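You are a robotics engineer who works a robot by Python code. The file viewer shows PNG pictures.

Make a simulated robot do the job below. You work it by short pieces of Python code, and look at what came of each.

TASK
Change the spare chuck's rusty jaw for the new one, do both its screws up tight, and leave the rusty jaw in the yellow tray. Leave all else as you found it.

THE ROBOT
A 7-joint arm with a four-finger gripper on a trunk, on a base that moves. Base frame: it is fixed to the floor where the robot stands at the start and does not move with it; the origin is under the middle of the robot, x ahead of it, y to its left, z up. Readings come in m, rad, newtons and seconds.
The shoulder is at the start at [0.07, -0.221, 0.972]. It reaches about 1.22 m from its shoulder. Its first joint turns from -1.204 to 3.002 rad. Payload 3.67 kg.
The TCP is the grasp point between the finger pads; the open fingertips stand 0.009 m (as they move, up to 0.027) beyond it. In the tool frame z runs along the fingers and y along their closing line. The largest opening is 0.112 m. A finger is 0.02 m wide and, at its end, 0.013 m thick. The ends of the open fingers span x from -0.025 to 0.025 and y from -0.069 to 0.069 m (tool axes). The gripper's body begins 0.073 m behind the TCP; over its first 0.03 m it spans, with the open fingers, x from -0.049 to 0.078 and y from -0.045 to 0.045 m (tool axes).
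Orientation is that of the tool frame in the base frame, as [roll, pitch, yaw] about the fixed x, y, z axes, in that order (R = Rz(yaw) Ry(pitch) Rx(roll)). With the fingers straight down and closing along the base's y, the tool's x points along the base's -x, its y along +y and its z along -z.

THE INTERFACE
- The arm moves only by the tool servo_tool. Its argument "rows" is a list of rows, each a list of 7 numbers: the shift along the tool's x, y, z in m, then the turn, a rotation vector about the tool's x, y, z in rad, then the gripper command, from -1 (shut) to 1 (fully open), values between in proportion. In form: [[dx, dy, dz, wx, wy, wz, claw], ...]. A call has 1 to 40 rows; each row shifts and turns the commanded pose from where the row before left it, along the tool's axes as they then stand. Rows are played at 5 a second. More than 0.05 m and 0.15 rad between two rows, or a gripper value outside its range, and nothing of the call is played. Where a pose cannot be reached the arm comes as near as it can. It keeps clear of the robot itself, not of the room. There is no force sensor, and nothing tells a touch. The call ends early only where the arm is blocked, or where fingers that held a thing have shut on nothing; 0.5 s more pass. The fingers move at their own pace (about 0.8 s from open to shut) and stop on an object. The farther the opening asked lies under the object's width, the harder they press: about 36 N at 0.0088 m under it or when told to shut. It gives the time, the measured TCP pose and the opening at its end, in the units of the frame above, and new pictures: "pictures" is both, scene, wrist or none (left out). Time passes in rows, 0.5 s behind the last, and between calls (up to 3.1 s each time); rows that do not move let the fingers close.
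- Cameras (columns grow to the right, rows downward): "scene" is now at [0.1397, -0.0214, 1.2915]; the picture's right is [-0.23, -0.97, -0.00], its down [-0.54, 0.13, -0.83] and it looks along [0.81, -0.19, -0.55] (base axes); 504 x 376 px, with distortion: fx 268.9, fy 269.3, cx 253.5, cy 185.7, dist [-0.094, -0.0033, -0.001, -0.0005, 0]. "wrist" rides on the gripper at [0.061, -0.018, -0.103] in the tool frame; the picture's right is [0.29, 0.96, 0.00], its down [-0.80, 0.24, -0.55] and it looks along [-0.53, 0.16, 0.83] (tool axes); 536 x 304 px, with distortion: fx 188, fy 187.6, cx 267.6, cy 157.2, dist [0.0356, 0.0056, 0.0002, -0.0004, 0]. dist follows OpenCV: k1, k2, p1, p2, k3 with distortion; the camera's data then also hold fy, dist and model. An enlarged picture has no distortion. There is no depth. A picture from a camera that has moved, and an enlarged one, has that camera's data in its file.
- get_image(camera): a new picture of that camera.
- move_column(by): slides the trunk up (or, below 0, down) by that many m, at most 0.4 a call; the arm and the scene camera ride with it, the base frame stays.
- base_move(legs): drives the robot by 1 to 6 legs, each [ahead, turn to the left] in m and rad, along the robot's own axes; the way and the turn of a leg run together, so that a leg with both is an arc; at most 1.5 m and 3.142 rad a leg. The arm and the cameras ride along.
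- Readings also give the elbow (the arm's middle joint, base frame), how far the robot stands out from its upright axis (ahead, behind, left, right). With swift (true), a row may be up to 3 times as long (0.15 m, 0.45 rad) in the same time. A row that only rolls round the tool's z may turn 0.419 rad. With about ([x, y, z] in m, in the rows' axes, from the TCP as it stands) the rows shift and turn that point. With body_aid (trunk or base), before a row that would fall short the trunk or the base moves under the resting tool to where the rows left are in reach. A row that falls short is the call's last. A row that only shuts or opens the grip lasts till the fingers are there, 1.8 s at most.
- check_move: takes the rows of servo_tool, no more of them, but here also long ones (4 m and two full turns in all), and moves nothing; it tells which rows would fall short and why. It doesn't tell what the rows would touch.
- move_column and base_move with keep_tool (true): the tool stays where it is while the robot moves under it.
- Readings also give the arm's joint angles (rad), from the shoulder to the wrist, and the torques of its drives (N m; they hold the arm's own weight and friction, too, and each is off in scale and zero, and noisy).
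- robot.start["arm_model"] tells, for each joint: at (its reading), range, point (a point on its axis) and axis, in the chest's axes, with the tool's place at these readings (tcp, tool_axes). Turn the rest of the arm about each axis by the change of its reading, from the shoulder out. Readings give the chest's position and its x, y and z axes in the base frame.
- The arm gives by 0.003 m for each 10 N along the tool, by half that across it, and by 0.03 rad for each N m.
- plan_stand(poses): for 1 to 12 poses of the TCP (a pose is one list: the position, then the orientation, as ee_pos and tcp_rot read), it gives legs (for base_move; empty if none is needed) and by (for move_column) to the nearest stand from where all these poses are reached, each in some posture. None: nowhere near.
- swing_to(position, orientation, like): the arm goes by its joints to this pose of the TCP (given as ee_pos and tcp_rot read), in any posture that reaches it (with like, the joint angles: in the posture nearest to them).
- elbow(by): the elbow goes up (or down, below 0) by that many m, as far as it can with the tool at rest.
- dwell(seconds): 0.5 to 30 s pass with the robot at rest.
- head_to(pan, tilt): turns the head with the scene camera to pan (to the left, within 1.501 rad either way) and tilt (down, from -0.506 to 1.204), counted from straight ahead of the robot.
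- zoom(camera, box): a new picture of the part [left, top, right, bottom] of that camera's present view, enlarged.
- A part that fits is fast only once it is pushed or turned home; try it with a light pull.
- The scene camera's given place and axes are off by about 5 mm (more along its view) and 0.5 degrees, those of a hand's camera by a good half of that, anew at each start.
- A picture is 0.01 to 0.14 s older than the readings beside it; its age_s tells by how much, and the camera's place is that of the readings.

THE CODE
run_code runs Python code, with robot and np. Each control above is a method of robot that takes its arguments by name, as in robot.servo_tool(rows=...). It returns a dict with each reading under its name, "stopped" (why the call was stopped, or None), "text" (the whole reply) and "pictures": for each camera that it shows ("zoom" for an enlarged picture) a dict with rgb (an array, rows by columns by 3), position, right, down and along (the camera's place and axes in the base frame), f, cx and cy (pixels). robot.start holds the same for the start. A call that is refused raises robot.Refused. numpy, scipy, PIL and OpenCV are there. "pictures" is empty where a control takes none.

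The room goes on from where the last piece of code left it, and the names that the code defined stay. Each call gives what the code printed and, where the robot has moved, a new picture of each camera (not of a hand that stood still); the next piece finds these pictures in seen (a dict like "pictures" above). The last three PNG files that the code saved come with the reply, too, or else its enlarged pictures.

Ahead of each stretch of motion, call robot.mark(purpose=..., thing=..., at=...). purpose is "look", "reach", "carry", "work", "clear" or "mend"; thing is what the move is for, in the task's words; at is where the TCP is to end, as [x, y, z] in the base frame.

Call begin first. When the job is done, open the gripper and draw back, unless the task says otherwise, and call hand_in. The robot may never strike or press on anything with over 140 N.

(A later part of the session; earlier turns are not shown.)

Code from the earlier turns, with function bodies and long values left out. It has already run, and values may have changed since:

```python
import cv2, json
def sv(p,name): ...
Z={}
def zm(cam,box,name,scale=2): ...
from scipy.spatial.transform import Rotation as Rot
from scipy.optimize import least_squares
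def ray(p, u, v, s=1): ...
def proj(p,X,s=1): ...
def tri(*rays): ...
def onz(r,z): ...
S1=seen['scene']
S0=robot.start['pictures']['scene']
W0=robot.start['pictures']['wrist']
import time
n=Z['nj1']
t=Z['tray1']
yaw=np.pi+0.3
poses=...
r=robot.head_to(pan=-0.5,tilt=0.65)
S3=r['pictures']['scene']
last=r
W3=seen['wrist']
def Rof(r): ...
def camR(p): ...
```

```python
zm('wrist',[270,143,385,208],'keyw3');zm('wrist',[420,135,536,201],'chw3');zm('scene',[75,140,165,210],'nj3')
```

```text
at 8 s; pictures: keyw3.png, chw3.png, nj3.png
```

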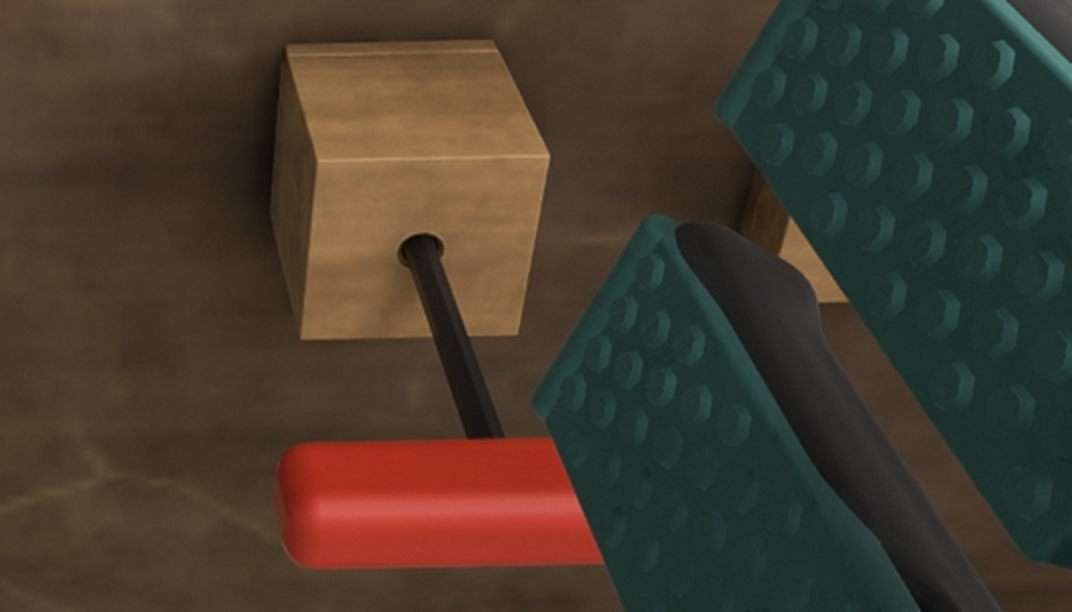

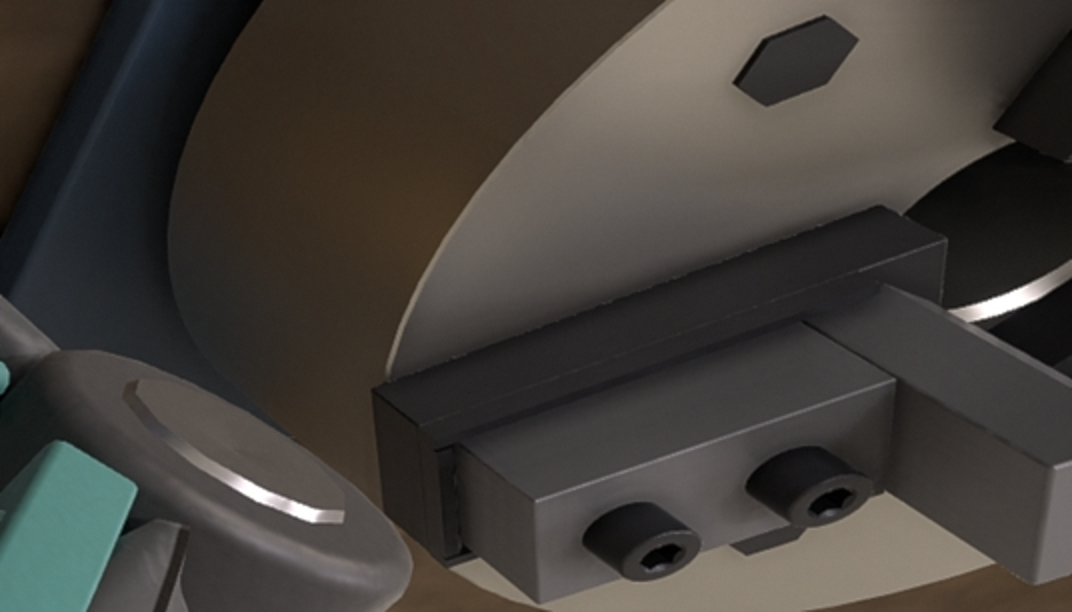

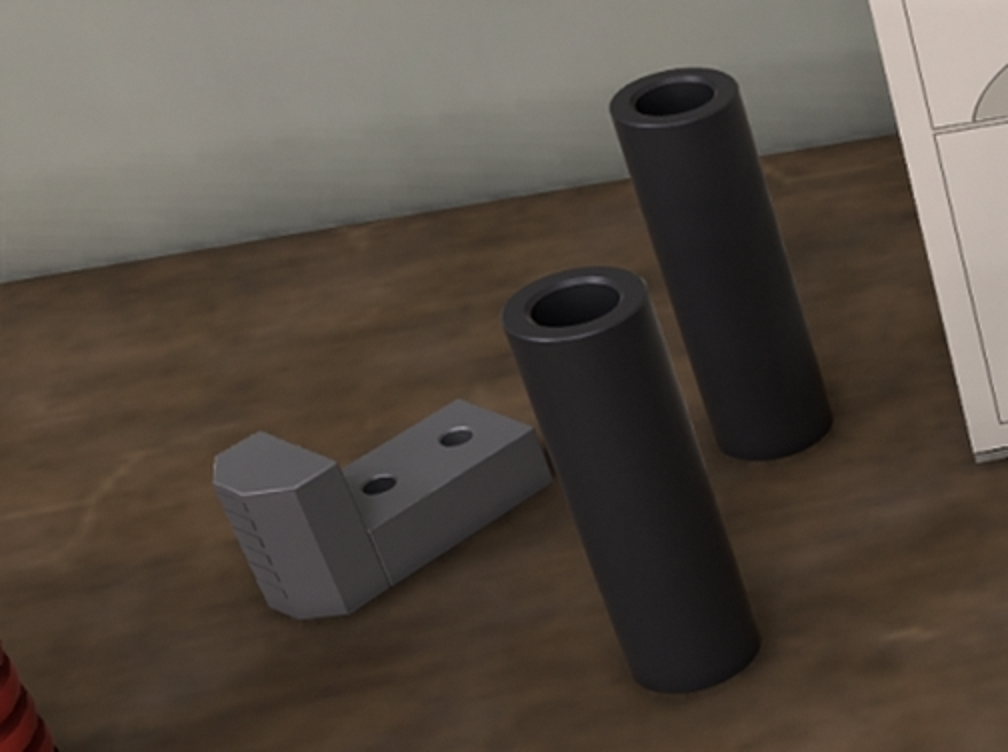

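```python
OBS=[]  # (picname, feature, u, v) in 2x pictures
def add(pic,**f):
    for k,(u,v) in f.items(): OBS.append((pic,k,u,v))
add('key0',kh=(742,402),c1=(722,463),c2=(871,417),c3=(616,386),c4=(765,344),b1=(712,622),b2=(857,570),hL=(183,619),hR=(330,573),s1=(142,679),s2=(442,583),s3=(366,517),s4=(70,607))
add('keyw0',kh=(354,265),c1=(466,182),c2=(264,184),c3=(439,339),c4=(250,342),b1=(420,84),b2=(239,87))
add('key3',kh=(739,400),c1=(719,466),c2=(879,430),c3=(603,370),b1=(678,624),b2=(833,584),hL=(141,574),hR=(289,539),s1=(99,634),s2=(406,561),s3=(325,481),s4=(26,549))
add('keyw3',kh=(420,250),c1=(549,155),c2=(317,160),c3=(518,334),c4=(301,339),b1=(493,40),b2=(287,45))
add('jaw0',Bo=(655,25),Bt=(749,49),Bs=(597,157),pR=(766,359),pL=(160,549),so=(545,423),si=(497,357),r1=(497,521),r2=(657,471),r3=(380,270),r4=(533,226),Ai=(85,209),At=(133,184))
add('ch1',Bo=(690,130),Bt=(746,167),pR=(675,350),pL=(272,291),so=(542,329),si=(523,278),hL=(884,366),r2=(599,382),r3=(474,207),r4=(583,214),Ai=(308,101),Ao=(240,75))
add('chw0b',Bo=(631,493),Bt=(505,437),Bs=(863,317),Bn=(1019,405))
add('chw3',Bo=(662,554),Bt=(536,500),Bs=(895,378),pR=(798,61),Bn=(1052,466))
add('jaw3',Bt=(806,27),Bs=(652,136),pR=(813,365),pL=(199,512),so=(619,437),si=(565,355),r1=(566,539),r2=(730,499),r3=(455,254),r4=(612,218),Ai=(140,146),Ao=(16,134),At=(199,130),Bn=(654,42))
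add('nj1',n1=(597,370),n2=(541,323),nho=(527,355),nhi=(449,376),n3=(431,340),n4=(388,349),n5=(375,291),n6=(386,486))
add('nj3',n1=(536,428),n2=(461,400),nho=(456,436),nhi=(379,484),n3=(337,463),n4=(296,490),n5=(261,432),n6=(348,612))
def ctype(p): return 0 if p['rgb'].shape[0]==376 else 1
MNT=np.zeros((2,6))
def corr(p,m=None,extra=None):
    m=(MNT if m is None else m)[ctype(p)]
    R=camR(p); U,_,Vt=np.linalg.svd(R); R=U@Vt
    q=dict(p); pos=p['position']+R@m[:3]; R=R@Rot.from_rotvec(m[3:]).as_matrix()
    if extra is not None: pos=pos+extra[:3]; R=Rot.from_rotvec(extra[3:]).as_matrix()@R
    q['position']=pos; q['right'],q['down'],q['along']=R.T; return q
def pkey(p): return (ctype(p),)+tuple(np.round(p['position'],3))+tuple(np.round(p['along'],2))
def BA(sp=0.0003,sr=0.0004,verbose=True,samez=[]):
    global MNT,PT,EX
    from collections import Counter
    cnt=Counter(o[1] for o in OBS); ob=[o for o in OBS if cnt[o[1]]>1]
    fs=sorted({o[1] for o in ob}); pics=sorted({o[0] for o in ob}); keys=sorted({pkey(Z[p]) for p in pics})
    X0=[tri(*[ray(corr(Z[o[0]]),o[2],o[3],2) for o in ob if o[1]==f])[0] for f in fs]
    by={p:([fs.index(o[1]) for o in ob if o[0]==p],np.array([o[2:] for o in ob if o[0]==p],float)) for p in pics}
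    nk=len(keys)
    def res(x):
        m=x[:12].reshape(2,6); ex=x[12:12+6*nk].reshape(-1,6); X=x[12+6*nk:].reshape(-1,3); out=[]
        for p in pics:
            q=corr(Z[p],m,ex[keys.index(pkey(Z[p]))]); out.append(((proj(q,X[by[p][0]],2)-by[p][1])/1.0).ravel())
        out.append((m/np.array([[.004,.004,.008,.007,.007,.007],[.002,.002,.004,.004,.004,.004]])).ravel())
        out.append((ex/np.array([sp]*3+[sr]*3)).ravel())
        for g in samez:
            z=X[[fs.index(a) for a in g if a in fs],2]; out.append((z-z.mean())/0.0002)
        return np.concatenate(out)
    s=least_squares(res,np.concatenate([MNT.ravel(),np.zeros(6*nk),np.ravel(X0)]),x_scale=1e-3,loss='soft_l1',f_scale=2)
    x=s.x; MNT=x[:12].reshape(2,6); EX=dict(zip(keys,x[12:12+6*nk].reshape(-1,6))); PT=dict(zip(fs,x[12+6*nk:].reshape(-1,3)))
    sd=np.sqrt(np.diag(np.linalg.inv(s.jac.T@s.jac)))
    if verbose:
        print('cost',s.cost,'n',len(ob)*2); print(MNT*1000); print(sd[:12].reshape(2,6)*1000)
        i=0
        for p in pics:
            n=len(by[p][0])*2; rr=s.fun[i:i+n]; i+=n; print(p,'rms %.2f max %.1f'%(rr.std(),abs(rr).max()),fs[by[p][0][abs(rr).argmax()//2]],np.round(EX[pkey(Z[p])]*1000,2))
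        for f,d in zip(fs,sd[12+6*nk:].reshape(-1,3)): print(f,PT[f],np.round(d*1000,1))
SZ=[['c1','c2','c3','c4','kh'],['b1','b2','n6'],['hL','hR','s1','s2','s3','s4'],['pL','pR'],['so','si','Ai','Ao','Bo'],['r1','r2','Bt','Bs'],['r3','r4','At','Bn'],['n1','n2','nho','nhi'],['n3','n4','n5']]
BA(samez=SZ)
```

```text
cost 62.646221471383704 n 206
[[ 0.5628 -1.2798  7.6224  9.711  -1.1048 -3.5972]
 [ 0.7447  1.4384  4.174   3.1778 -2.3447  3.5927]]
[[1.0588 2.4913 1.8956 1.3275 2.1437 1.7579]
 [1.8394 1.9049 3.2098 3.2692 3.3528 2.4111]]
ch1 rms 1.44 max 4.6 r3 [-0.05  0.09  0.    0.13  0.06  0.16]
chw0b rms 0.47 max 0.9 Bn [-0.64 -0.35 -0.33 -0.22  0.46  0.04]
chw3 rms 0.41 max 0.7 Bo [ 0.76  0.39  0.32  0.21 -0.42 -0.08]
jaw0 rms 0.74 max 2.4 Bo [ 0.05  0.05 -0.05 -0.1   0.08 -0.09]
jaw3 rms 0.57 max 2.2 Bn [-0.04 -0.16  0.05 -0.03 -0.06 -0.07]
key0 rms 0.75 max 1.9 c4 [ 0.05  0.05 -0.05 -0.1   0.08 -0.09]
key3 rms 0.45 max 0.9 s4 [-0.04 -0.16  0.05 -0.03 -0.06 -0.07]
keyw0 rms 0.58 max 1.2 c2 [-0.64 -0.35 -0.33 -0.22  0.46  0.04]
keyw3 rms 0.54 max 1.0 b2 [ 0.76  0.39  0.32  0.21 -0.42 -0.08]
nj1 rms 0.70 max 1.2 n6 [-0.05  0.09  0.    0.13  0.06  0.16]
nj3 rms 0.64 max 1.4 n6 [-0.04 -0.16  0.05 -0.03 -0.06 -0.07]
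Ai [0.7696 0.0769 0.9214] [2.5 2.1 3.4]
Ao [0.7751 0.1022 0.9214] [2.6 2.1 3.4]
At [0.7514 0.0638 0.9368] [2.5 2.  3.3]
Bn [ 0.7799 -0.0275  0.9368] [2.6 1.9 3.3]
Bo [ 0.8217 -0.0449  0.9215] [2.7 2.  3.4]
Bs [ 0.7807 -0.0281  0.9131] [2.6 1.9 3.4]
Bt [ 0.8212 -0.0654  0.9133] [2.7 2.  3.3]
b1 [ 0.8694 -0.2898  0.7982] [3.  1.9 3.6]
b2 [ 0.8842 -0.3366  0.7985] [3.1 2.  3.6]
c1 [ 0.8694 -0.2897  0.8472] [3.  1.9 3.4]
c2 [ 0.8842 -0.3368  0.847 ] [3.1 2.  3.4]
c3 [ 0.9162 -0.2747  0.8472] [3.2 2.  3.4]
c4 [ 0.9312 -0.322   0.8472] [3.3 2.1 3.4]
hL [ 0.8675 -0.145   0.8205] [3.3 2.  3.6]
hR [ 0.8811 -0.1866  0.8205] [3.4 2.  3.6]
kh [ 0.9004 -0.3058  0.847 ] [3.1 2.  3.4]
n1 [0.9024 0.4013 0.8169] [4.4 3.7 4.2]
n2 [0.9184 0.4281 0.8169] [4.5 3.9 4.2]
n3 [0.8522 0.429  0.842 ] [4.3 3.8 4.2]
n4 [0.8408 0.4357 0.8419] [4.2 3.9 4.2]
n5 [0.8683 0.4559 0.842 ] [4.4 4.  4.2]
n6 [0.8423 0.4365 0.7984] [2.8 3.2 3.6]
nhi [0.8769 0.4357 0.8169] [4.3 3.8 4.2]
nho [0.8996 0.4227 0.8169] [4.4 3.8 4.2]
pL [0.7007 0.0656 0.8828] [2.3 1.9 3.4]
pR [ 0.7403 -0.0582  0.8828] [2.5 1.8 3.4]
r1 [ 0.6541 -0.0013  0.9132] [2.1 1.7 3.4]
r2 [ 0.6634 -0.0313  0.9132] [2.2 1.6 3.4]
r3 [0.7077 0.0159 0.9368] [2.4 1.8 3.3]
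r4 [ 0.7177 -0.0139  0.9369] [2.4 1.8 3.3]
s1 [ 0.8425 -0.1296  0.8205] [3.2 2.  3.6]
s2 [ 0.8697 -0.2142  0.8205] [3.4 2.  3.6]
s3 [ 0.9071 -0.2025  0.8205] [3.5 2.1 3.6]
s4 [ 0.8798 -0.1175  0.8205] [3.3 2.1 3.6]
si [ 0.6961 -0.004   0.9214] [2.3 1.8 3.4]
so [ 0.6717 -0.0119  0.9214] [2.2 1.7 3.4]
at 8 s; pictures: none, as the robot has not moved
```

```python
def C(name):
    p=Z[name]; return corr(p,None,EX.get(pkey(p)))
def redcontour(name):
    im=cv2.resize(Z[name]['rgb'],None,fx=2,fy=2,interpolation=cv2.INTER_CUBIC).astype(float)
    m=((im[...,0]>1.9*im[...,1])&(im[...,0]>70)).astype(np.uint8)
    cs,_=cv2.findContours(m,cv2.RETR_EXTERNAL,cv2.CHAIN_APPROX_NONE); c=max(cs,key=cv2.contourArea)[:,0]; return c.astype(float)
def support_res(p,cont,spheres,rad,angs):
    # compares the support function of the outline with that of a hull of spheres
    d=np.stack([np.cos(angs),np.sin(angs)],1); h=(cont@d.T).max(0)+0.5; out=[]
    for dd,hh in zip(d,h):
        a=dd*hh; t=np.array([-dd[1],dd[0]])
        o,r1=ray(p,*(a+500*t),2); _,r2=ray(p,*(a-500*t),2); _,r3=ray(p,*(a+dd*50),2)
        n=np.cross(r1,r2); n/=np.linalg.norm(n); n*=np.sign(n@r3)
        out.append(((spheres-o)@n).max()+rad)
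    return np.array(out)
sg=np.array([[i,j,k] for i in(-1,1) for j in(-1,1) for k in(-1,1)])
def fit_handle(views,x0,dims=None):
    cs={n:redcontour(n) for n,_ in views}
    def res(x):
        R=Rot.from_euler('xyz',x[3:6]).as_matrix(); sp=x[:3]+(sg*(x[6:9]/2-x[9]))@R.T
        o=[support_res(C(n),cs[n],sp,x[9],a)/0.0002 for n,a in views]+[x[3:5]/0.03]
        return np.concatenate(o)
    s=least_squares(res,x0,x_scale=1e-3); return s.x,s.fun.std()
al=np.radians(np.arange(0,360,6))
print(fit_handle([('key3',al),('key0',al),('keyw3',np.radians(np.arange(92,270,5))),('keyw0',np.radians(np.arange(92,270,5)))],[0.9,-0.305,0.93,0,0,0.306-np.pi/2,0.08,0.02,0.02,0.004]))
def Rdown(yaw): # tool x points along base direction 'yaw'
    return Rot.from_euler('xyz',[np.pi,0,yaw]).as_matrix()
def rowsfrom(p0,R0,poses):
    rows=[]
    for p,R,g in poses:
        rows.append([float(v) for v in np.r_[R0.T@(np.array(p)-p0),Rot.from_matrix(R0.T@R).as_rotvec(),g]]); p0=np.array(p);R0=R
    return rows
p0=np.array(last['ee_pos']);R0=Rof(last)
for y in (0.306+np.pi/2,0.306+1.5*np.pi):
    r=robot.check_move(rows=rowsfrom(p0,R0,[([0.9,-0.305,1.0],Rdown(y),1),([0.9,-0.305,0.94],Rdown(y),1),([0.9,-0.305,1.09],Rdown(y),1),([0.672,-0.012,1.09],Rdown(y),1)]))
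    print(r)
```

```text
(array([ 0.8993, -0.3053,  0.9246,  0.001 ,  0.0147, -1.2423,  0.0857,  0.0175,  0.0217,  0.0058]), np.float64(0.7573689131015885))
{'stopped': None, 'text': "would fall short: row 4 (row 4: the arm would meet the robot's body; short by 0.215 m and 0.0 rad; another posture of the arm reaches the last pose; with body_aid the robot looks for a place from which the rows are in reach)", 'would fall short': "row 4 (row 4: the arm would meet the robot's body; short by 0.215 m and 0.0 rad; another posture of the arm reaches the last pose; with body_aid the robot looks for a place from which the rows are in reach)", 'pictures': {}}
{'stopped': None, 'text': "would fall short: row 4 (row 4: the arm would meet the robot's body; short by 0.133 m and 0.0 rad; another posture of the arm reaches the last pose; with body_aid the robot looks for a place from which the rows are in reach)", 'would fall short': "row 4 (row 4: the arm would meet the robot's body; short by 0.133 m and 0.0 rad; another posture of the arm reaches the last pose; with body_aid the robot looks for a place from which the rows are in reach)", 'pictures': {}}
at 8 s; pictures: scene, wrist
```

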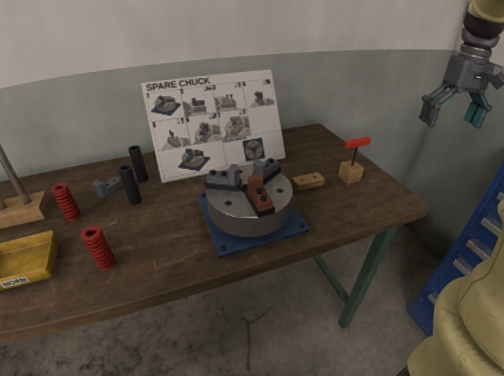

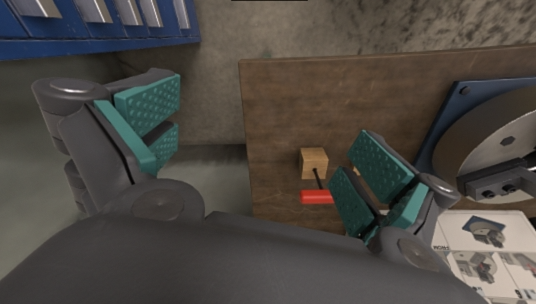

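```python
AM=robot.start['arm_model']; q_at=np.array(AM['at']); AP=np.array(AM['point']); AX=np.array(AM['axis']); AX/=np.linalg.norm(AX,axis=1)[:,None]; RG=np.array(AM['range'])
def fk(q,r,dz=0):
    R=np.eye(3);t=np.zeros(3);pts=[]
    for i in range(7):
        pts.append(R@AP[i]+t)
        Ri=Rot.from_rotvec(AX[i]*(q[i]-q_at[i])).as_matrix(); t=t+R@(AP[i]-Ri@AP[i]); R=R@Ri
    Rc=np.array(r['chest axes']).T; pc=np.array(r['chest position'])+[0,0,dz]
    return Rc@(R@np.array(AM['tcp'])+t)+pc, Rc@R@np.array(AM['tool_axes']).T, np.array(pts)@Rc.T+pc
print(fk(last['joint angles'],last)[0],last['ee_pos'])
def ik(p,R,q2,q0,r,dz=0):
    def res(q):
        a,b,_=fk(q,r,dz); return np.r_[(a-p)*10,Rot.from_matrix(b.T@R).as_rotvec()*3,(q[1]-q2)*0.1]
    s=least_squares(res,np.clip(q0,RG[:,0]+1e-3,RG[:,1]-1e-3),bounds=(RG[:,0],RG[:,1])); return s.x,s.cost
q0=np.array(last['joint angles'])
for nm,p,y in [('key',[0.9,-0.305,1.0],0.306+np.pi),('screwkey',[0.672,-0.012,1.05],0.306+np.pi),('screw',[0.672,-0.012,0.94],0.306+np.pi),('tray',[0.575,0.54,0.85],0.306+np.pi),('nj',[0.87,0.43,0.83],0.306+np.pi)]:
    for q2 in (0.0,0.3,0.6,0.9):
        q,c=ik(np.array(p),Rdown(y),q2,q0,last); print(nm,q,round(c,5),fk(q,last)[2][3])
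```

```text
[ 0.7595 -0.4474  1.0616] [0.7586, -0.4483, 1.0621]
key [ 2.5626  0.     -0.9438  1.6969  0.511  -1.1332 -0.9548] 0.0 [ 0.532  -0.0484  1.396 ]
key [ 2.8502  0.3    -0.5837  1.6969 -0.0907 -1.0383 -0.4622] 0.0 [ 0.4737 -0.2345  1.4338]
key [ 2.9671  0.4991 -0.4113  1.6968 -0.4192 -1.1003 -0.1932] 5e-05 [ 0.4582 -0.3401  1.4094]
key [ 2.9671  0.5001 -0.4103  1.6963 -0.4205 -1.1011 -0.1922] 0.0008 [ 0.4584 -0.3405  1.4091]
screwkey [ 2.9671 -0.4014 -0.4773  2.1045  0.4866 -1.1714 -0.5414] 0.04722 [0.2707 0.0684 1.4447]
screwkey [ 2.9671 -0.4014 -0.4773  2.1045  0.4866 -1.1714 -0.5414] 0.04888 [0.2707 0.0684 1.4447]
screwkey [ 2.9671 -0.4014 -0.4773  2.1045  0.4866 -1.1714 -0.5414] 0.05143 [0.2707 0.0684 1.4447]
screwkey [ 2.9671 -0.4014 -0.4773  2.1045  0.4866 -1.1714 -0.5414] 0.05489 [0.2707 0.0684 1.4447]
screw [ 2.9671 -0.2889 -0.3088  2.2774  0.4478 -0.8319 -0.4468] 0.00042 [0.2969 0.0252 1.4604]
screw [ 2.9671 -0.2867 -0.3077  2.277   0.4452 -0.8311 -0.4442] 0.00173 [0.2974 0.0243 1.4607]
screw [ 2.9671 -0.2844 -0.3066  2.2766  0.4425 -0.8303 -0.4416] 0.00394 [0.2979 0.0233 1.461 ]
screw [ 2.9671 -0.2822 -0.3054  2.2762  0.4398 -0.8295 -0.439 ] 0.00704 [0.2984 0.0224 1.4613]
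tray [ 2.0331 -0.      1.2224  1.533  -1.0729 -1.2783  1.5111] 0.0 [0.6571 0.0815 1.1932]
tray [ 1.7363  0.0528  1.5709  1.5331 -1.4059 -1.5858  1.6174] 0.00031 [0.7069 0.0771 1.0583]
tray [ 1.7363  0.053   1.5709  1.5333 -1.4059 -1.5857  1.6175] 0.0015 [0.7069 0.077  1.0583]
tray [ 1.7363  0.0531  1.5709  1.5335 -1.4059 -1.5855  1.6175] 0.00359 [0.7069 0.0769 1.0583]
nj [ 2.1847 -0.      0.5696  1.242  -0.5215 -1.0867  0.7506] 0.0 [0.6379 0.0562 1.2469]
nj [ 1.6678  0.2874  1.5708  1.242  -1.4916 -1.627   1.0928] 0.0 [ 0.752  -0.0358  1.0217]
nj [ 1.6678  0.2876  1.5709  1.2424 -1.4916 -1.6269  1.0929] 0.00049 [ 0.7521 -0.0359  1.0217]
nj [ 1.6678  0.2878  1.5709  1.2427 -1.4916 -1.6267  1.093 ] 0.00188 [ 0.7521 -0.0361  1.0217]
at 8 s; pictures: none, as the robot has not moved
```

```python
for dz in (0.15,0.2,0.25):
  print(dz)
  for nm,p,y in [('key',[0.9,-0.305,0.935],0.306+np.pi),('screwkey',[0.672,-0.012,1.09],0.306+np.pi),('screw',[0.672,-0.012,0.92],0.306+np.pi),('tray',[0.575,0.54,0.83],0.306+np.pi),('nj',[0.87,0.43,0.82],0.306+np.pi)]:
    for q2 in (-0.2,0.1,0.4):
        q,c=ik(np.array(p),Rdown(y),q2,q0,last,dz); print(nm,q,round(c,5),fk(q,last,dz)[2][3])
```

```text
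0.15
key [ 1.6357 -0.1899 -1.5706  1.8182  1.506  -1.5668 -1.4924] 0.0 [0.6862 0.1263 1.156 ]
key [ 2.3491  0.1    -0.8304  1.8183  0.7185 -0.8133 -1.1061] 0.0 [ 0.6266 -0.058   1.4663]
key [ 2.6041  0.4    -0.5563  1.8184 -0.0226 -0.6654 -0.5189] 0.0 [ 0.5824 -0.2355  1.5115]
screwkey [ 2.9671 -0.2904 -0.3096  2.2776  0.4496 -0.8324 -0.4485] 4e-05 [0.2965 0.0258 1.6103]
screwkey [ 2.9671 -0.2882 -0.3085  2.2772  0.4469 -0.8316 -0.4459] 0.00076 [0.297  0.0249 1.6105]
screwkey [ 2.9671 -0.2859 -0.3073  2.2768  0.4443 -0.8308 -0.4434] 0.00237 [0.2976 0.024  1.6108]
screw [ 2.6686 -0.2    -0.2504  2.3634  0.7117 -0.4501 -0.6637] 0.0 [0.4447 0.0475 1.5616]
screw [ 2.7202  0.1    -0.0912  2.3635 -0.1559 -0.3529  0.1579] 0.0 [ 0.4908 -0.0963  1.5794]
screw [ 2.7248  0.4     0.0619  2.3635 -0.8732 -0.5198  0.8295] 0.0 [ 0.5374 -0.2348  1.5465]
tray [ 2.0782 -0.2     0.824   1.5427 -0.8611 -0.8622  1.4035] 0.0 [0.6    0.1598 1.3458]
tray [ 1.4517  0.0539  1.5709  1.5426 -1.6895 -1.5613  1.6251] 1e-05 [0.7102 0.078  1.0604]
tray [ 1.4516  0.0541  1.5709  1.5429 -1.6895 -1.5611  1.6252] 0.0006 [0.7103 0.0779 1.0604]
nj [ 2.0754 -0.2     0.2527  1.2414 -0.1707 -0.8348  0.5469] 0.0 [0.6153 0.1479 1.337 ]
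nj [ 1.9095  0.1     0.7626  1.2414 -0.9094 -1.028   0.9425] 0.0 [0.7087 0.0383 1.2703]
nj [ 1.4715  0.2872  1.5708  1.2415 -1.652  -1.5136  1.0925] 6e-05 [ 0.7519 -0.0358  1.0719]
0.2
key [ 1.5406 -0.1899 -1.5706  1.82    1.6009 -1.5724 -1.4943] 0.0 [0.687  0.1266 1.1568]
key [ 2.2546  0.1    -0.831   1.8201  0.8465 -0.786  -1.1966] 0.0 [ 0.6544 -0.0449  1.4786]
key [ 2.51    0.4    -0.5573  1.8202  0.0814 -0.5914 -0.6039] 0.0 [ 0.6144 -0.2204  1.5347]
screwkey [ 2.9108 -0.2    -0.2502  2.3169  0.3964 -0.6838 -0.3826] 0.0 [ 0.3425 -0.0009  1.6623]
screwkey [ 2.9613  0.1    -0.0838  2.3169 -0.1393 -0.6407  0.1471] 0.0 [ 0.3856 -0.1457  1.6747]
screwkey [ 2.9623  0.4     0.0775  2.3169 -0.6113 -0.7614  0.6129] 0.0 [ 0.4412 -0.2798  1.6383]
screw [ 2.5556 -0.2    -0.2504  2.3619  0.9286 -0.3804 -0.862 ] 0.0 [0.4879 0.0679 1.579 ]
screw [ 2.6073  0.1    -0.0909  2.362  -0.1659 -0.2414  0.1677] 0.0 [ 0.5359 -0.0749  1.599 ]
screw [ 2.6117  0.4     0.0624  2.3621 -1.0413 -0.4393  0.9787] 0.0 [ 0.5793 -0.215   1.5681]
tray [ 1.9875 -0.2     0.8209  1.5232 -0.9616 -0.8468  1.4565] 0.0 [0.6167 0.1676 1.3538]
tray [ 1.3695  0.0514  1.5709  1.5232 -1.7711 -1.5513  1.6097] 1e-05 [0.7034 0.0763 1.0682]
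tray [ 1.3695  0.0516  1.5709  1.5234 -1.7711 -1.5511  1.6097] 0.00061 [0.7035 0.0762 1.0682]
nj [ 2.0033 -0.2     0.2506  1.2175 -0.2045 -0.792   0.5659] 0.0 [0.6283 0.154  1.3532]
nj [ 1.8353  0.1     0.7751  1.2175 -0.9695 -1.0008  0.9616] 0.0 [0.7172 0.0426 1.2832]
nj [ 1.411   0.2782  1.5708  1.2176 -1.7002 -1.4769  1.0814] 7e-05 [ 0.7472 -0.0329  1.0912]
0.25
key [ 1.446  -0.1898 -1.5706  1.8118  1.6953 -1.577  -1.486 ] 0.0 [0.6836 0.125  1.158 ]
key [ 2.1572  0.1    -0.8285  1.8119  0.9752 -0.7701 -1.2823] 0.0 [ 0.6795 -0.0329  1.4868]
key [ 2.4108  0.4    -0.5527  1.812   0.2063 -0.529  -0.706 ] 0.0 [ 0.6455 -0.2055  1.5528]
screwkey [ 2.8162 -0.2    -0.2502  2.3447  0.4984 -0.5787 -0.4721] 0.0 [0.3837 0.0186 1.6958]
screwkey [ 2.8674  0.1    -0.0881  2.3447 -0.1458 -0.5189  0.1505] 0.0 [ 0.4278 -0.126   1.7104]
screwkey [ 2.8705  0.4     0.0683  2.3448 -0.7005 -0.6552  0.6835] 0.0 [ 0.4795 -0.262   1.6751]
screw [ 2.4396 -0.2    -0.2503  2.348   1.1946 -0.3362 -1.107 ] 0.0 [0.5286 0.0872 1.5902]
screw [ 2.4909  0.1    -0.0887  2.3481 -0.1859 -0.1391  0.1887] 0.0 [ 0.5789 -0.0545  1.6119]
screw [ 2.4943  0.4     0.067   2.3482 -1.2505 -0.3783  1.1694] 0.0 [ 0.6195 -0.1958  1.5833]
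tray [ 1.8947 -0.2     0.8168  1.4935 -1.0581 -0.8382  1.5006] 0.0 [0.6301 0.1739 1.3592]
tray [ 1.29    0.047   1.5709  1.4935 -1.8495 -1.5367  1.5871] 1e-05 [0.6935 0.0741 1.078 ]
tray [ 1.29    0.0472  1.5709  1.4937 -1.8495 -1.5365  1.5872] 0.00062 [0.6935 0.074  1.078 ]
nj [ 1.9265 -0.2     0.2477  1.1817 -0.2395 -0.7568  0.5843] 0.0 [0.6396 0.1592 1.3661]
nj [ 1.755   0.1     0.7956  1.1818 -1.035  -0.9821  0.9768] 0.0 [0.7235 0.0462 1.2925]
nj [ 1.3517  0.2645  1.5708  1.1819 -1.7459 -1.4384  1.0649] 9e-05 [ 0.7403 -0.0285  1.1112]
at 8 s; pictures: none, as the robot has not moved
```

```python
from scipy.spatial.transform import Slerp
from scipy.interpolate import PchipInterpolator
CP=np.array(last['ee_pos']); CR=Rof(last); CG=1.0   # commanded pose as I track it
LOG=[]
def G(o): return float(np.clip(2*o/0.112-1,-1,1))
def yawof(R): return np.arctan2(R[1,0],R[0,0])
def play(poses,pictures='both',**kw):
    global CP,CR,CG,last
    for i in range(0,len(poses),40):
        ch=poses[i:i+40]; a=dict(kw)
        if i+40>=len(poses) and pictures: a['pictures']=pictures
        r=robot.servo_tool(rows=rowsfrom(CP,CR,ch),**a); last=r
        CP,CR,CG=np.array(ch[-1][0]),ch[-1][1],ch[-1][2]
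        if r['stopped']: print('STOPPED',r['text']); break
    rec(r); return r
def rec(r):
    w=r['pictures'].get('wrist')
    LOG.append(dict(CP=CP.copy(),CR=CR.copy(),p=np.array(r['ee_pos']),R=Rof(r),q=r['joint angles'],tau=r['joint torques'],w=None if w is None else (w['position'],camR(w)),r={k:v for k,v in r.items() if k!='pictures'}))
    print('t',r['clock'],'cmd',CP,'yaw %.3f'%yawof(CR),'read-cmd mm',np.round((np.array(r['ee_pos'])-CP)*1000,1),'mrad',np.round(Rot.from_matrix(Rof(r)@CR.T).as_rotvec()*1000,1),'gap',r['finger_gap'])
    print('  q',r['joint angles'],'tau',r['joint torques'],'chest z',r['chest position'][2])
    if w is not None: print('  cam in cmd frame',np.round(CR.T@(w['position']-CP)*1000,2),Rot.from_matrix(CR.T@camR(w)).as_rotvec())
    ex=[k for k in r if k not in robot.start]
    if ex: print({k:r[k] for k in ex})
def path(pts,R1=None,g1=None,dyaw=None,vmax=0.04,wmax=0.14,round_=0.03,nmin=2,rot=(0,1),grip=(0,1),start=None):
    """flowing path through pts (corners rounded), the hand turning and the fingers moving on the way"""
    P0,R0,g0=(CP,CR,CG) if start is None else start
    R1=R0 if R1 is None else R1; g1=g0 if g1 is None else g1
    P=[np.array(P0)]+[np.array(p,float) for p in pts]; dense=[P[0]]
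    for i in range(1,len(P)-1):
        a,b,c=P[i-1:i+2]; la,lc=np.linalg.norm(b-a),np.linalg.norm(c-b)
        A=b+(a-b)/la*min(round_,la/2); B=b+(c-b)/lc*min(round_,lc/2)
        dense+=[(1-t)**2*A+2*t*(1-t)*b+t*t*B for t in np.linspace(0,1,12)]
    dense.append(P[-1]); dense=np.array(dense); s=np.r_[0,np.cumsum(np.linalg.norm(np.diff(dense,axis=0),axis=1)+1e-9)]; L=s[-1]
    if dyaw is None: dyaw=(yawof(R1)-yawof(R0)+np.pi)%(2*np.pi)-np.pi
    rest=Rot.from_matrix(R1@(Rot.from_rotvec([0,0,dyaw]).as_matrix()@R0).T).as_rotvec()
    n=nmin
    while True:
        t=np.arange(1,n+1)/n; v=np.minimum(1,np.minimum((np.arange(n)+0.7)/3,(n-np.arange(n)-0.3)/3)); u=np.cumsum(v)/v.sum()
        out=[]
        for x in u:
            p=np.array([np.interp(x*L,s,dense[:,k]) for k in range(3)]); a=np.clip((x-rot[0])/(rot[1]-rot[0]),0,1); b=np.clip((x-grip[0])/(grip[1]-grip[0]),0,1)
            out.append((p,Rot.from_rotvec(rest*a).as_matrix()@Rot.from_rotvec([0,0,dyaw*a]).as_matrix()@R0,float(np.clip(g0+(g1-g0)*b,-1,1))))
        rw=np.array(rowsfrom(P0,R0,out))
        if np.linalg.norm(rw[:,:3],axis=1).max()<=vmax and np.linalg.norm(rw[:,3:6],axis=1).max()<=wmax: return out
        n+=1
KY=-1.2423+np.pi
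robot.mark(purpose='reach',thing='hex key',at=[0.8995,-0.3053,0.934])
r=play(path([[0.8995,-0.3053,1.03],[0.8995,-0.3053,0.995]],Rdown(KY),G(0.045),rot=(0,0.9)))
```

```text
t 11.0 cmd [ 0.8995 -0.3053  0.995 ] yaw 1.899 read-cmd mm [-0.2 -0.2 -0.6] mrad [-2.7  1.8  5.7] gap 0.0464
  q [2.407, -0.089, -1.117, 1.702, 0.728, -1.234, 0.419] tau [39.17, -11.63, -13.97, -12.6, -0.11, 0.51, -0.1] chest z 0.9725
  cam in cmd frame [  62.18  -19.38 -101.8 ] [-0.5041 -0.3779  1.2313]
{"joints allow a turn about the tool's z of": [2.793, -4.363]}
at 11 s; pictures: scene, wrist
```

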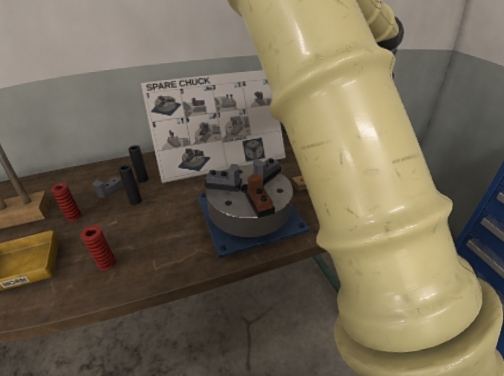

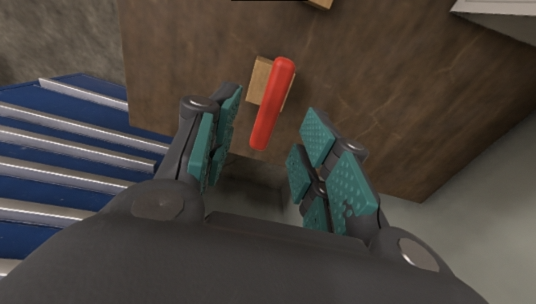

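```python
zm('wrist',[175,48,365,156],'keyw4');zm('wrist',[170,75,380,194],'fing4');zm('wrist',[220,50,330,112],'keyw4b')
p=C('keyw4'); print(proj(p,[PT[k] for k in('c1','c2','c3','c4')],2))
print(fit_handle([('key3',al),('key0',al),('keyw3',np.radians(np.arange(92,270,5))),('keyw4',al)],[0.9,-0.305,0.93,0,0,0.306-np.pi/2,0.08,0.02,0.02,0.004]))
```

```text
[[452.9416  87.8705]
 [394.0996 310.6866]
 [671.7329 165.5323]
 [592.5463 374.4857]]
(array([ 0.8988, -0.3044,  0.9248, -0.2302,  0.019 , -1.2531,  0.0893,  0.0186,  0.0237,  0.0093]), np.float64(4.364111452286171))
at 11 s; pictures: keyw4.png, fing4.png, keyw4b.png
```

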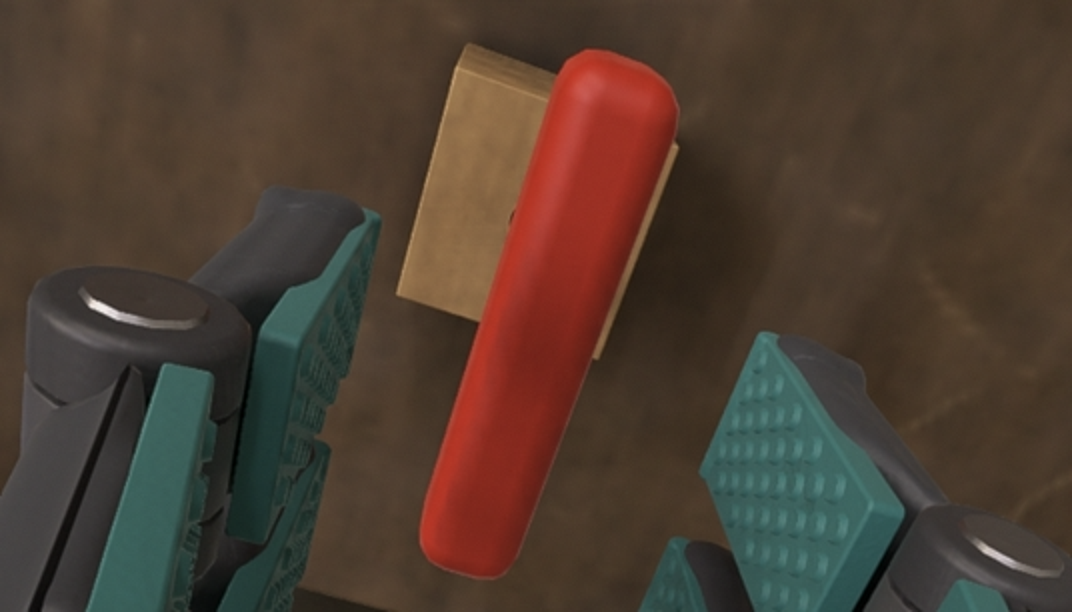

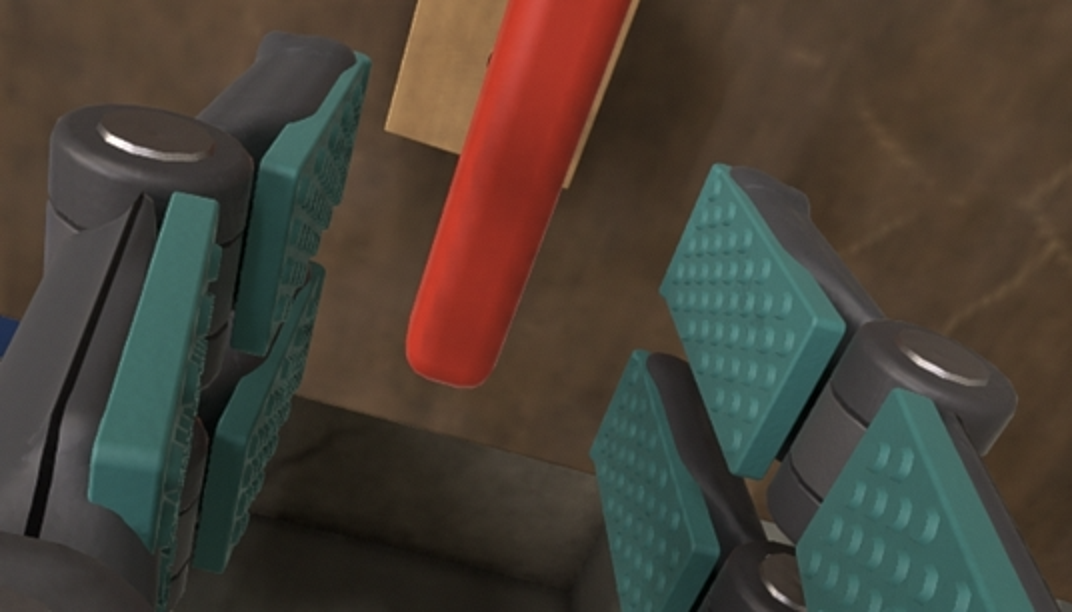

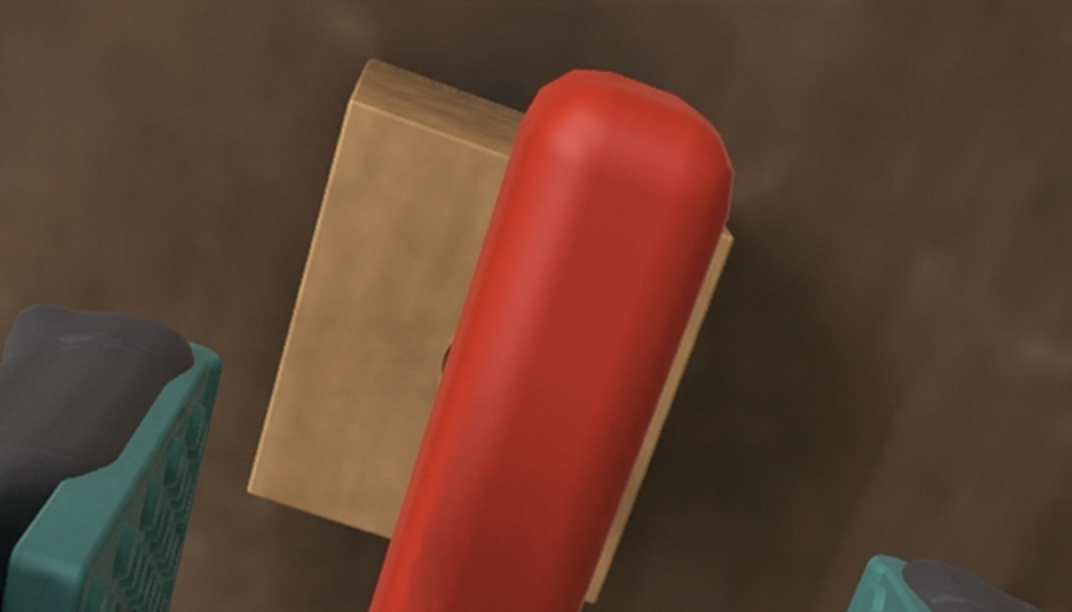

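```python
add('keyw4',c1=(457,67),c2=(397,293),c3=(679,145),c4=(598,360),b1=(468,42))
BA(samez=SZ)
print(fit_handle([('key3',al),('key0',al),('keyw3',np.radians(np.arange(92,270,5))),('keyw4',al)],[0.9,-0.305,0.93,0,0,0.306-np.pi/2,0.08,0.02,0.02,0.004]))
```

```text
cost 64.98294927358371 n 216
[[-0.1075 -0.655   8.2051  9.4485 -3.7623 -5.6165]
 [ 2.2347  2.3345  6.8088  2.0138 -0.371   1.4774]]
[[0.9122 2.5214 1.8772 1.2821 1.1195 1.0474]
 [1.0566 1.6885 2.5872 2.5103 2.4798 1.5676]]
ch1 rms 1.44 max 4.6 r3 [-0.    0.06  0.02  0.13  0.01  0.13]
chw0b rms 0.47 max 0.9 Bn [-0.71 -0.33 -0.3  -0.21  0.46  0.06]
chw3 rms 0.40 max 0.7 Bo [ 0.7   0.4   0.35  0.21 -0.42 -0.07]
jaw0 rms 0.71 max 2.3 Bo [ 0.07 -0.01 -0.07 -0.09  0.09 -0.1 ]
jaw3 rms 0.56 max 2.1 Bn [-0.09 -0.06  0.04 -0.01 -0.04 -0.01]
key0 rms 0.76 max 1.7 c4 [ 0.07 -0.01 -0.07 -0.09  0.09 -0.1 ]
key3 rms 0.49 max 1.1 c3 [-0.09 -0.06  0.04 -0.01 -0.04 -0.01]
keyw0 rms 0.59 max 1.2 b1 [-0.71 -0.33 -0.3  -0.21  0.46  0.06]
keyw3 rms 0.58 max 1.1 b2 [ 0.7   0.4   0.35  0.21 -0.42 -0.07]
keyw4 rms 0.40 max 0.8 c4 [ 0.03 -0.04 -0.03 -0.01 -0.   -0.  ]
nj1 rms 0.70 max 1.2 n4 [-0.    0.06  0.02  0.13  0.01  0.13]
nj3 rms 0.63 max 1.4 n4 [-0.09 -0.06  0.04 -0.01 -0.04 -0.01]
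Ai [0.7699 0.0795 0.9201] [1.2 0.7 3. ]
Ao [0.7753 0.1049 0.9201] [1.3 0.8 3. ]
At [0.7517 0.0664 0.9355] [1.3 0.7 3. ]
Bn [ 0.7805 -0.0249  0.9355] [1.  0.7 3. ]
Bo [ 0.8224 -0.0421  0.9202] [1.  0.7 3. ]
Bs [ 0.7813 -0.0255  0.9118] [1.  0.7 3. ]
Bt [ 0.8219 -0.0627  0.912 ] [1.  0.7 3. ]
b1 [ 0.8708 -0.2871  0.7969] [0.6 0.6 2.9]
b2 [ 0.8857 -0.3338  0.7972] [0.6 0.6 2.9]
c1 [ 0.8708 -0.287   0.8459] [0.6 0.6 2.9]
c2 [ 0.8857 -0.334   0.8458] [0.5 0.6 2.9]
c3 [ 0.9175 -0.2717  0.8459] [0.6 0.7 2.9]
c4 [ 0.9328 -0.3191  0.8459] [0.6 0.6 2.9]
hL [ 0.8685 -0.1422  0.8191] [1.8 0.8 3.1]
hR [ 0.8823 -0.1838  0.8191] [1.8 0.8 3.1]
kh [ 0.9018 -0.3029  0.8457] [0.6 0.6 2.9]
n1 [0.902  0.4049 0.8152] [3.8 2.2 3.8]
n2 [0.9179 0.4317 0.8153] [3.9 2.3 3.8]
n3 [0.8517 0.4325 0.8403] [3.8 2.4 3.8]
n4 [0.8404 0.4391 0.8402] [3.7 2.5 3.8]
n5 [0.8678 0.4595 0.8403] [3.9 2.6 3.8]
n6 [0.8412 0.4395 0.7971] [1.5 1.3 3. ]
nhi [0.8764 0.4393 0.8152] [3.7 2.4 3.8]
nho [0.8991 0.4263 0.8153] [3.8 2.3 3.8]
pL [0.7009 0.068  0.8815] [1.  0.7 3. ]
pR [ 0.741  -0.0558  0.8814] [1.  0.6 3. ]
r1 [0.6545 0.0009 0.9119] [1.  0.6 3. ]
r2 [ 0.664  -0.0291  0.9119] [1.  0.6 3. ]
r3 [0.7081 0.0183 0.9355] [1.2 0.7 3. ]
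r4 [ 0.7183 -0.0115  0.9355] [1.2 0.7 3. ]
s1 [ 0.8435 -0.1269  0.8191] [1.7 0.7 3.1]
s2 [ 0.871  -0.2115  0.8191] [1.8 0.9 3.1]
s3 [ 0.9083 -0.1996  0.8191] [1.9 0.9 3.1]
s4 [ 0.8808 -0.1146  0.8191] [1.8 0.8 3.1]
si [ 0.6966 -0.0016  0.9201] [1.1 0.7 3. ]
so [ 0.6722 -0.0097  0.9201] [1.1 0.6 3. ]
(array([ 0.9014, -0.3027,  0.923 ,  0.0149,  0.0033, -1.2586,  0.0848,  0.0177,  0.0218,  0.0059]), np.float64(0.9176680957477306))
at 11 s; pictures: none, as the robot has not moved
```

```python
TC0=np.array([0.0624,-0.0192,-0.102]); RC0=Rot.from_rotvec([-0.504,-0.377,1.238]).as_matrix()
def intool(p,m=None):
    q=dict(p); q['position']=TC0; q['right'],q['down'],q['along']=RC0.T; return corr(q,m)
def onpl(r,ax,val):
    o,d=r; return o+d*(val-o[ax])/d[ax]
for m in (MNT*0,MNT):
    print('cam',intool(Z['fing4'],m)['position'])
    for u,v in [(716,112),(652,215),(533,408)]: print(onpl(ray(intool(Z['keyw3'],m),u,v,2),1,0.056),onpl(ray(intool(Z['keyw3'],m),u,v,2),2,0.009))
    for u,v in [(719,165),(659,290),(636,351),(590,455),(815,322),(732,470)]: print(onpl(ray(intool(Z['fing4'],m),u,v,2),1,0.0232),onpl(ray(intool(Z['fing4'],m),u,v,2),2,0.026))
    print(onpl(ray(intool(Z['fing4'],m),371,58,2),2,0.026))
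zm('wrist',[270,100,385,165],'f1');zm('wrist',[260,140,375,205],'f2');zm('wrist',[160,80,290,154],'f3')
```

```text
cam [ 0.0624 -0.0192 -0.102 ]
[0.0078 0.056  0.012 ] [0.0093 0.054  0.009 ]
[-0.0023  0.056   0.0118] [-0.0006  0.0541  0.009 ]
[-0.0233  0.056   0.0114] [-0.0215  0.0544  0.009 ]
[0.0277 0.0232 0.0313] [0.0291 0.0215 0.026 ]
[0.0063 0.0232 0.0339] [0.0095 0.0207 0.026 ]
[-0.004   0.0232  0.0322] [-0.001   0.0212  0.026 ]
[-0.0254  0.0232  0.0326] [-0.0212  0.0211  0.026 ]
[ 0.0286  0.0232 -0.0172] [0.0113 0.0448 0.026 ]
[ 0.0093  0.0232 -0.0167] [-0.0173  0.0444  0.026 ]
[ 0.0291 -0.0264  0.026 ]
cam [ 0.0576 -0.0154 -0.0976]
[0.0058 0.056  0.0109] [0.0067 0.0548 0.009 ]
[-0.0038  0.056   0.0108] [-0.0028  0.0548  0.009 ]
[-0.0239  0.056   0.0104] [-0.0228  0.0551  0.009 ]
[0.0261 0.0232 0.0241] [0.0256 0.0238 0.026 ]
[0.0065 0.0232 0.0265] [0.0067 0.023  0.026 ]
[-0.0029  0.0232  0.025 ] [-0.0034  0.0235  0.026 ]
[-0.0225  0.0232  0.0255] [-0.0228  0.0234  0.026 ]
[ 0.0268  0.0232 -0.0203] [0.0085 0.0463 0.026 ]
[ 0.0092  0.0232 -0.0197] [-0.0191  0.0458  0.026 ]
[ 0.0257 -0.0224  0.026 ]
at 11 s; pictures: f1.png, f2.png, f3.png
```

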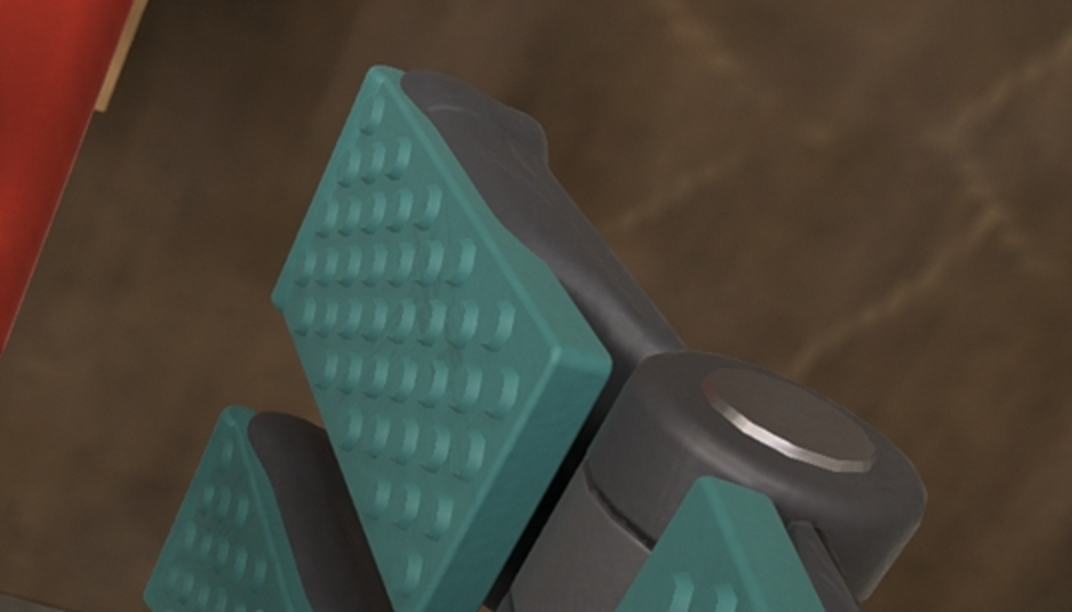

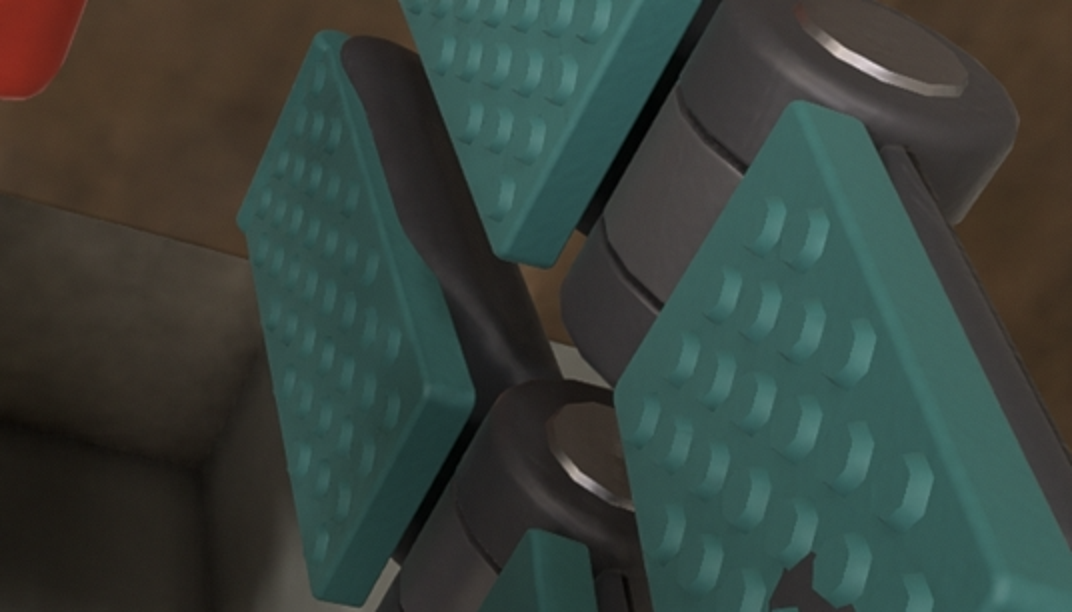

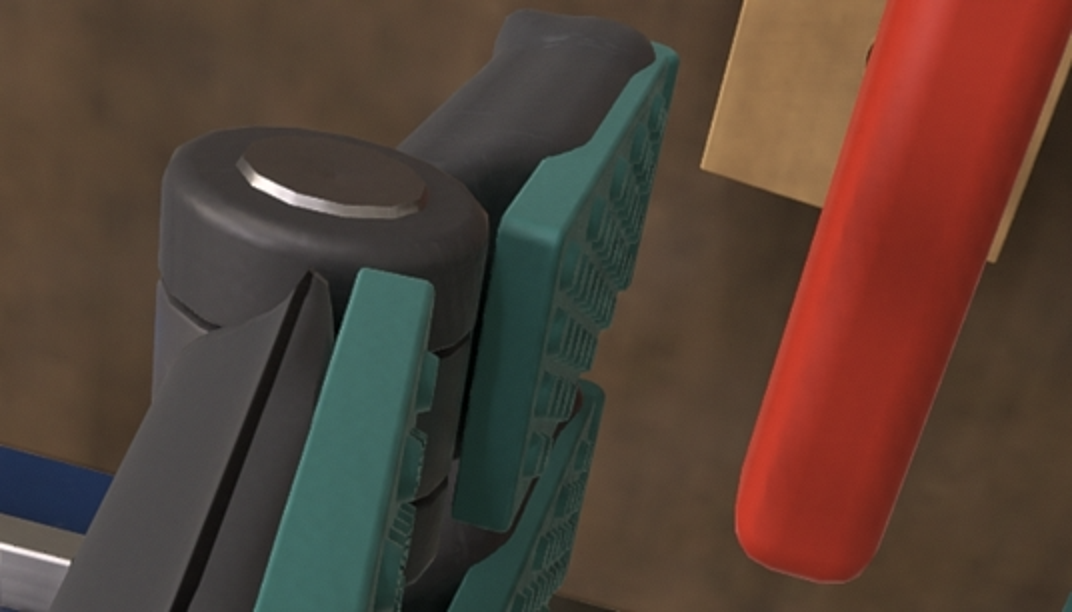

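```python
KY=1.882; KP=np.array([0.9014,-0.3037,0.933])
robot.mark(purpose='reach',thing='hex key',at=KP.tolist())
ps=path([KP],Rdown(KY),G(0.04),vmax=0.02)
r=play(ps+[(KP,Rdown(KY),G(0.04)),(KP,Rdown(KY),-1)])
zm('wrist',[170,60,380,200],'g5')
```

```text
t 13.1 cmd [ 0.9014 -0.3037  0.933 ] yaw 1.882 read-cmd mm [-0.4  0.7 -1.7] mrad [-0.4  4.7 -2. ] gap 0.0177
  q [2.353, -0.073, -1.077, 1.751, 0.789, -1.148, 0.41] tau [40.01, -9.6, -13.73, -11.39, -0.2, 0.44, -0.21] chest z 0.9726
  cam in cmd frame [  61.56  -19.28 -100.9 ] [-0.4993 -0.3762  1.2413]
{"joints allow a turn about the tool's z of": [2.793, -4.538]}
at 13 s; pictures: scene, wrist, g5.png
```

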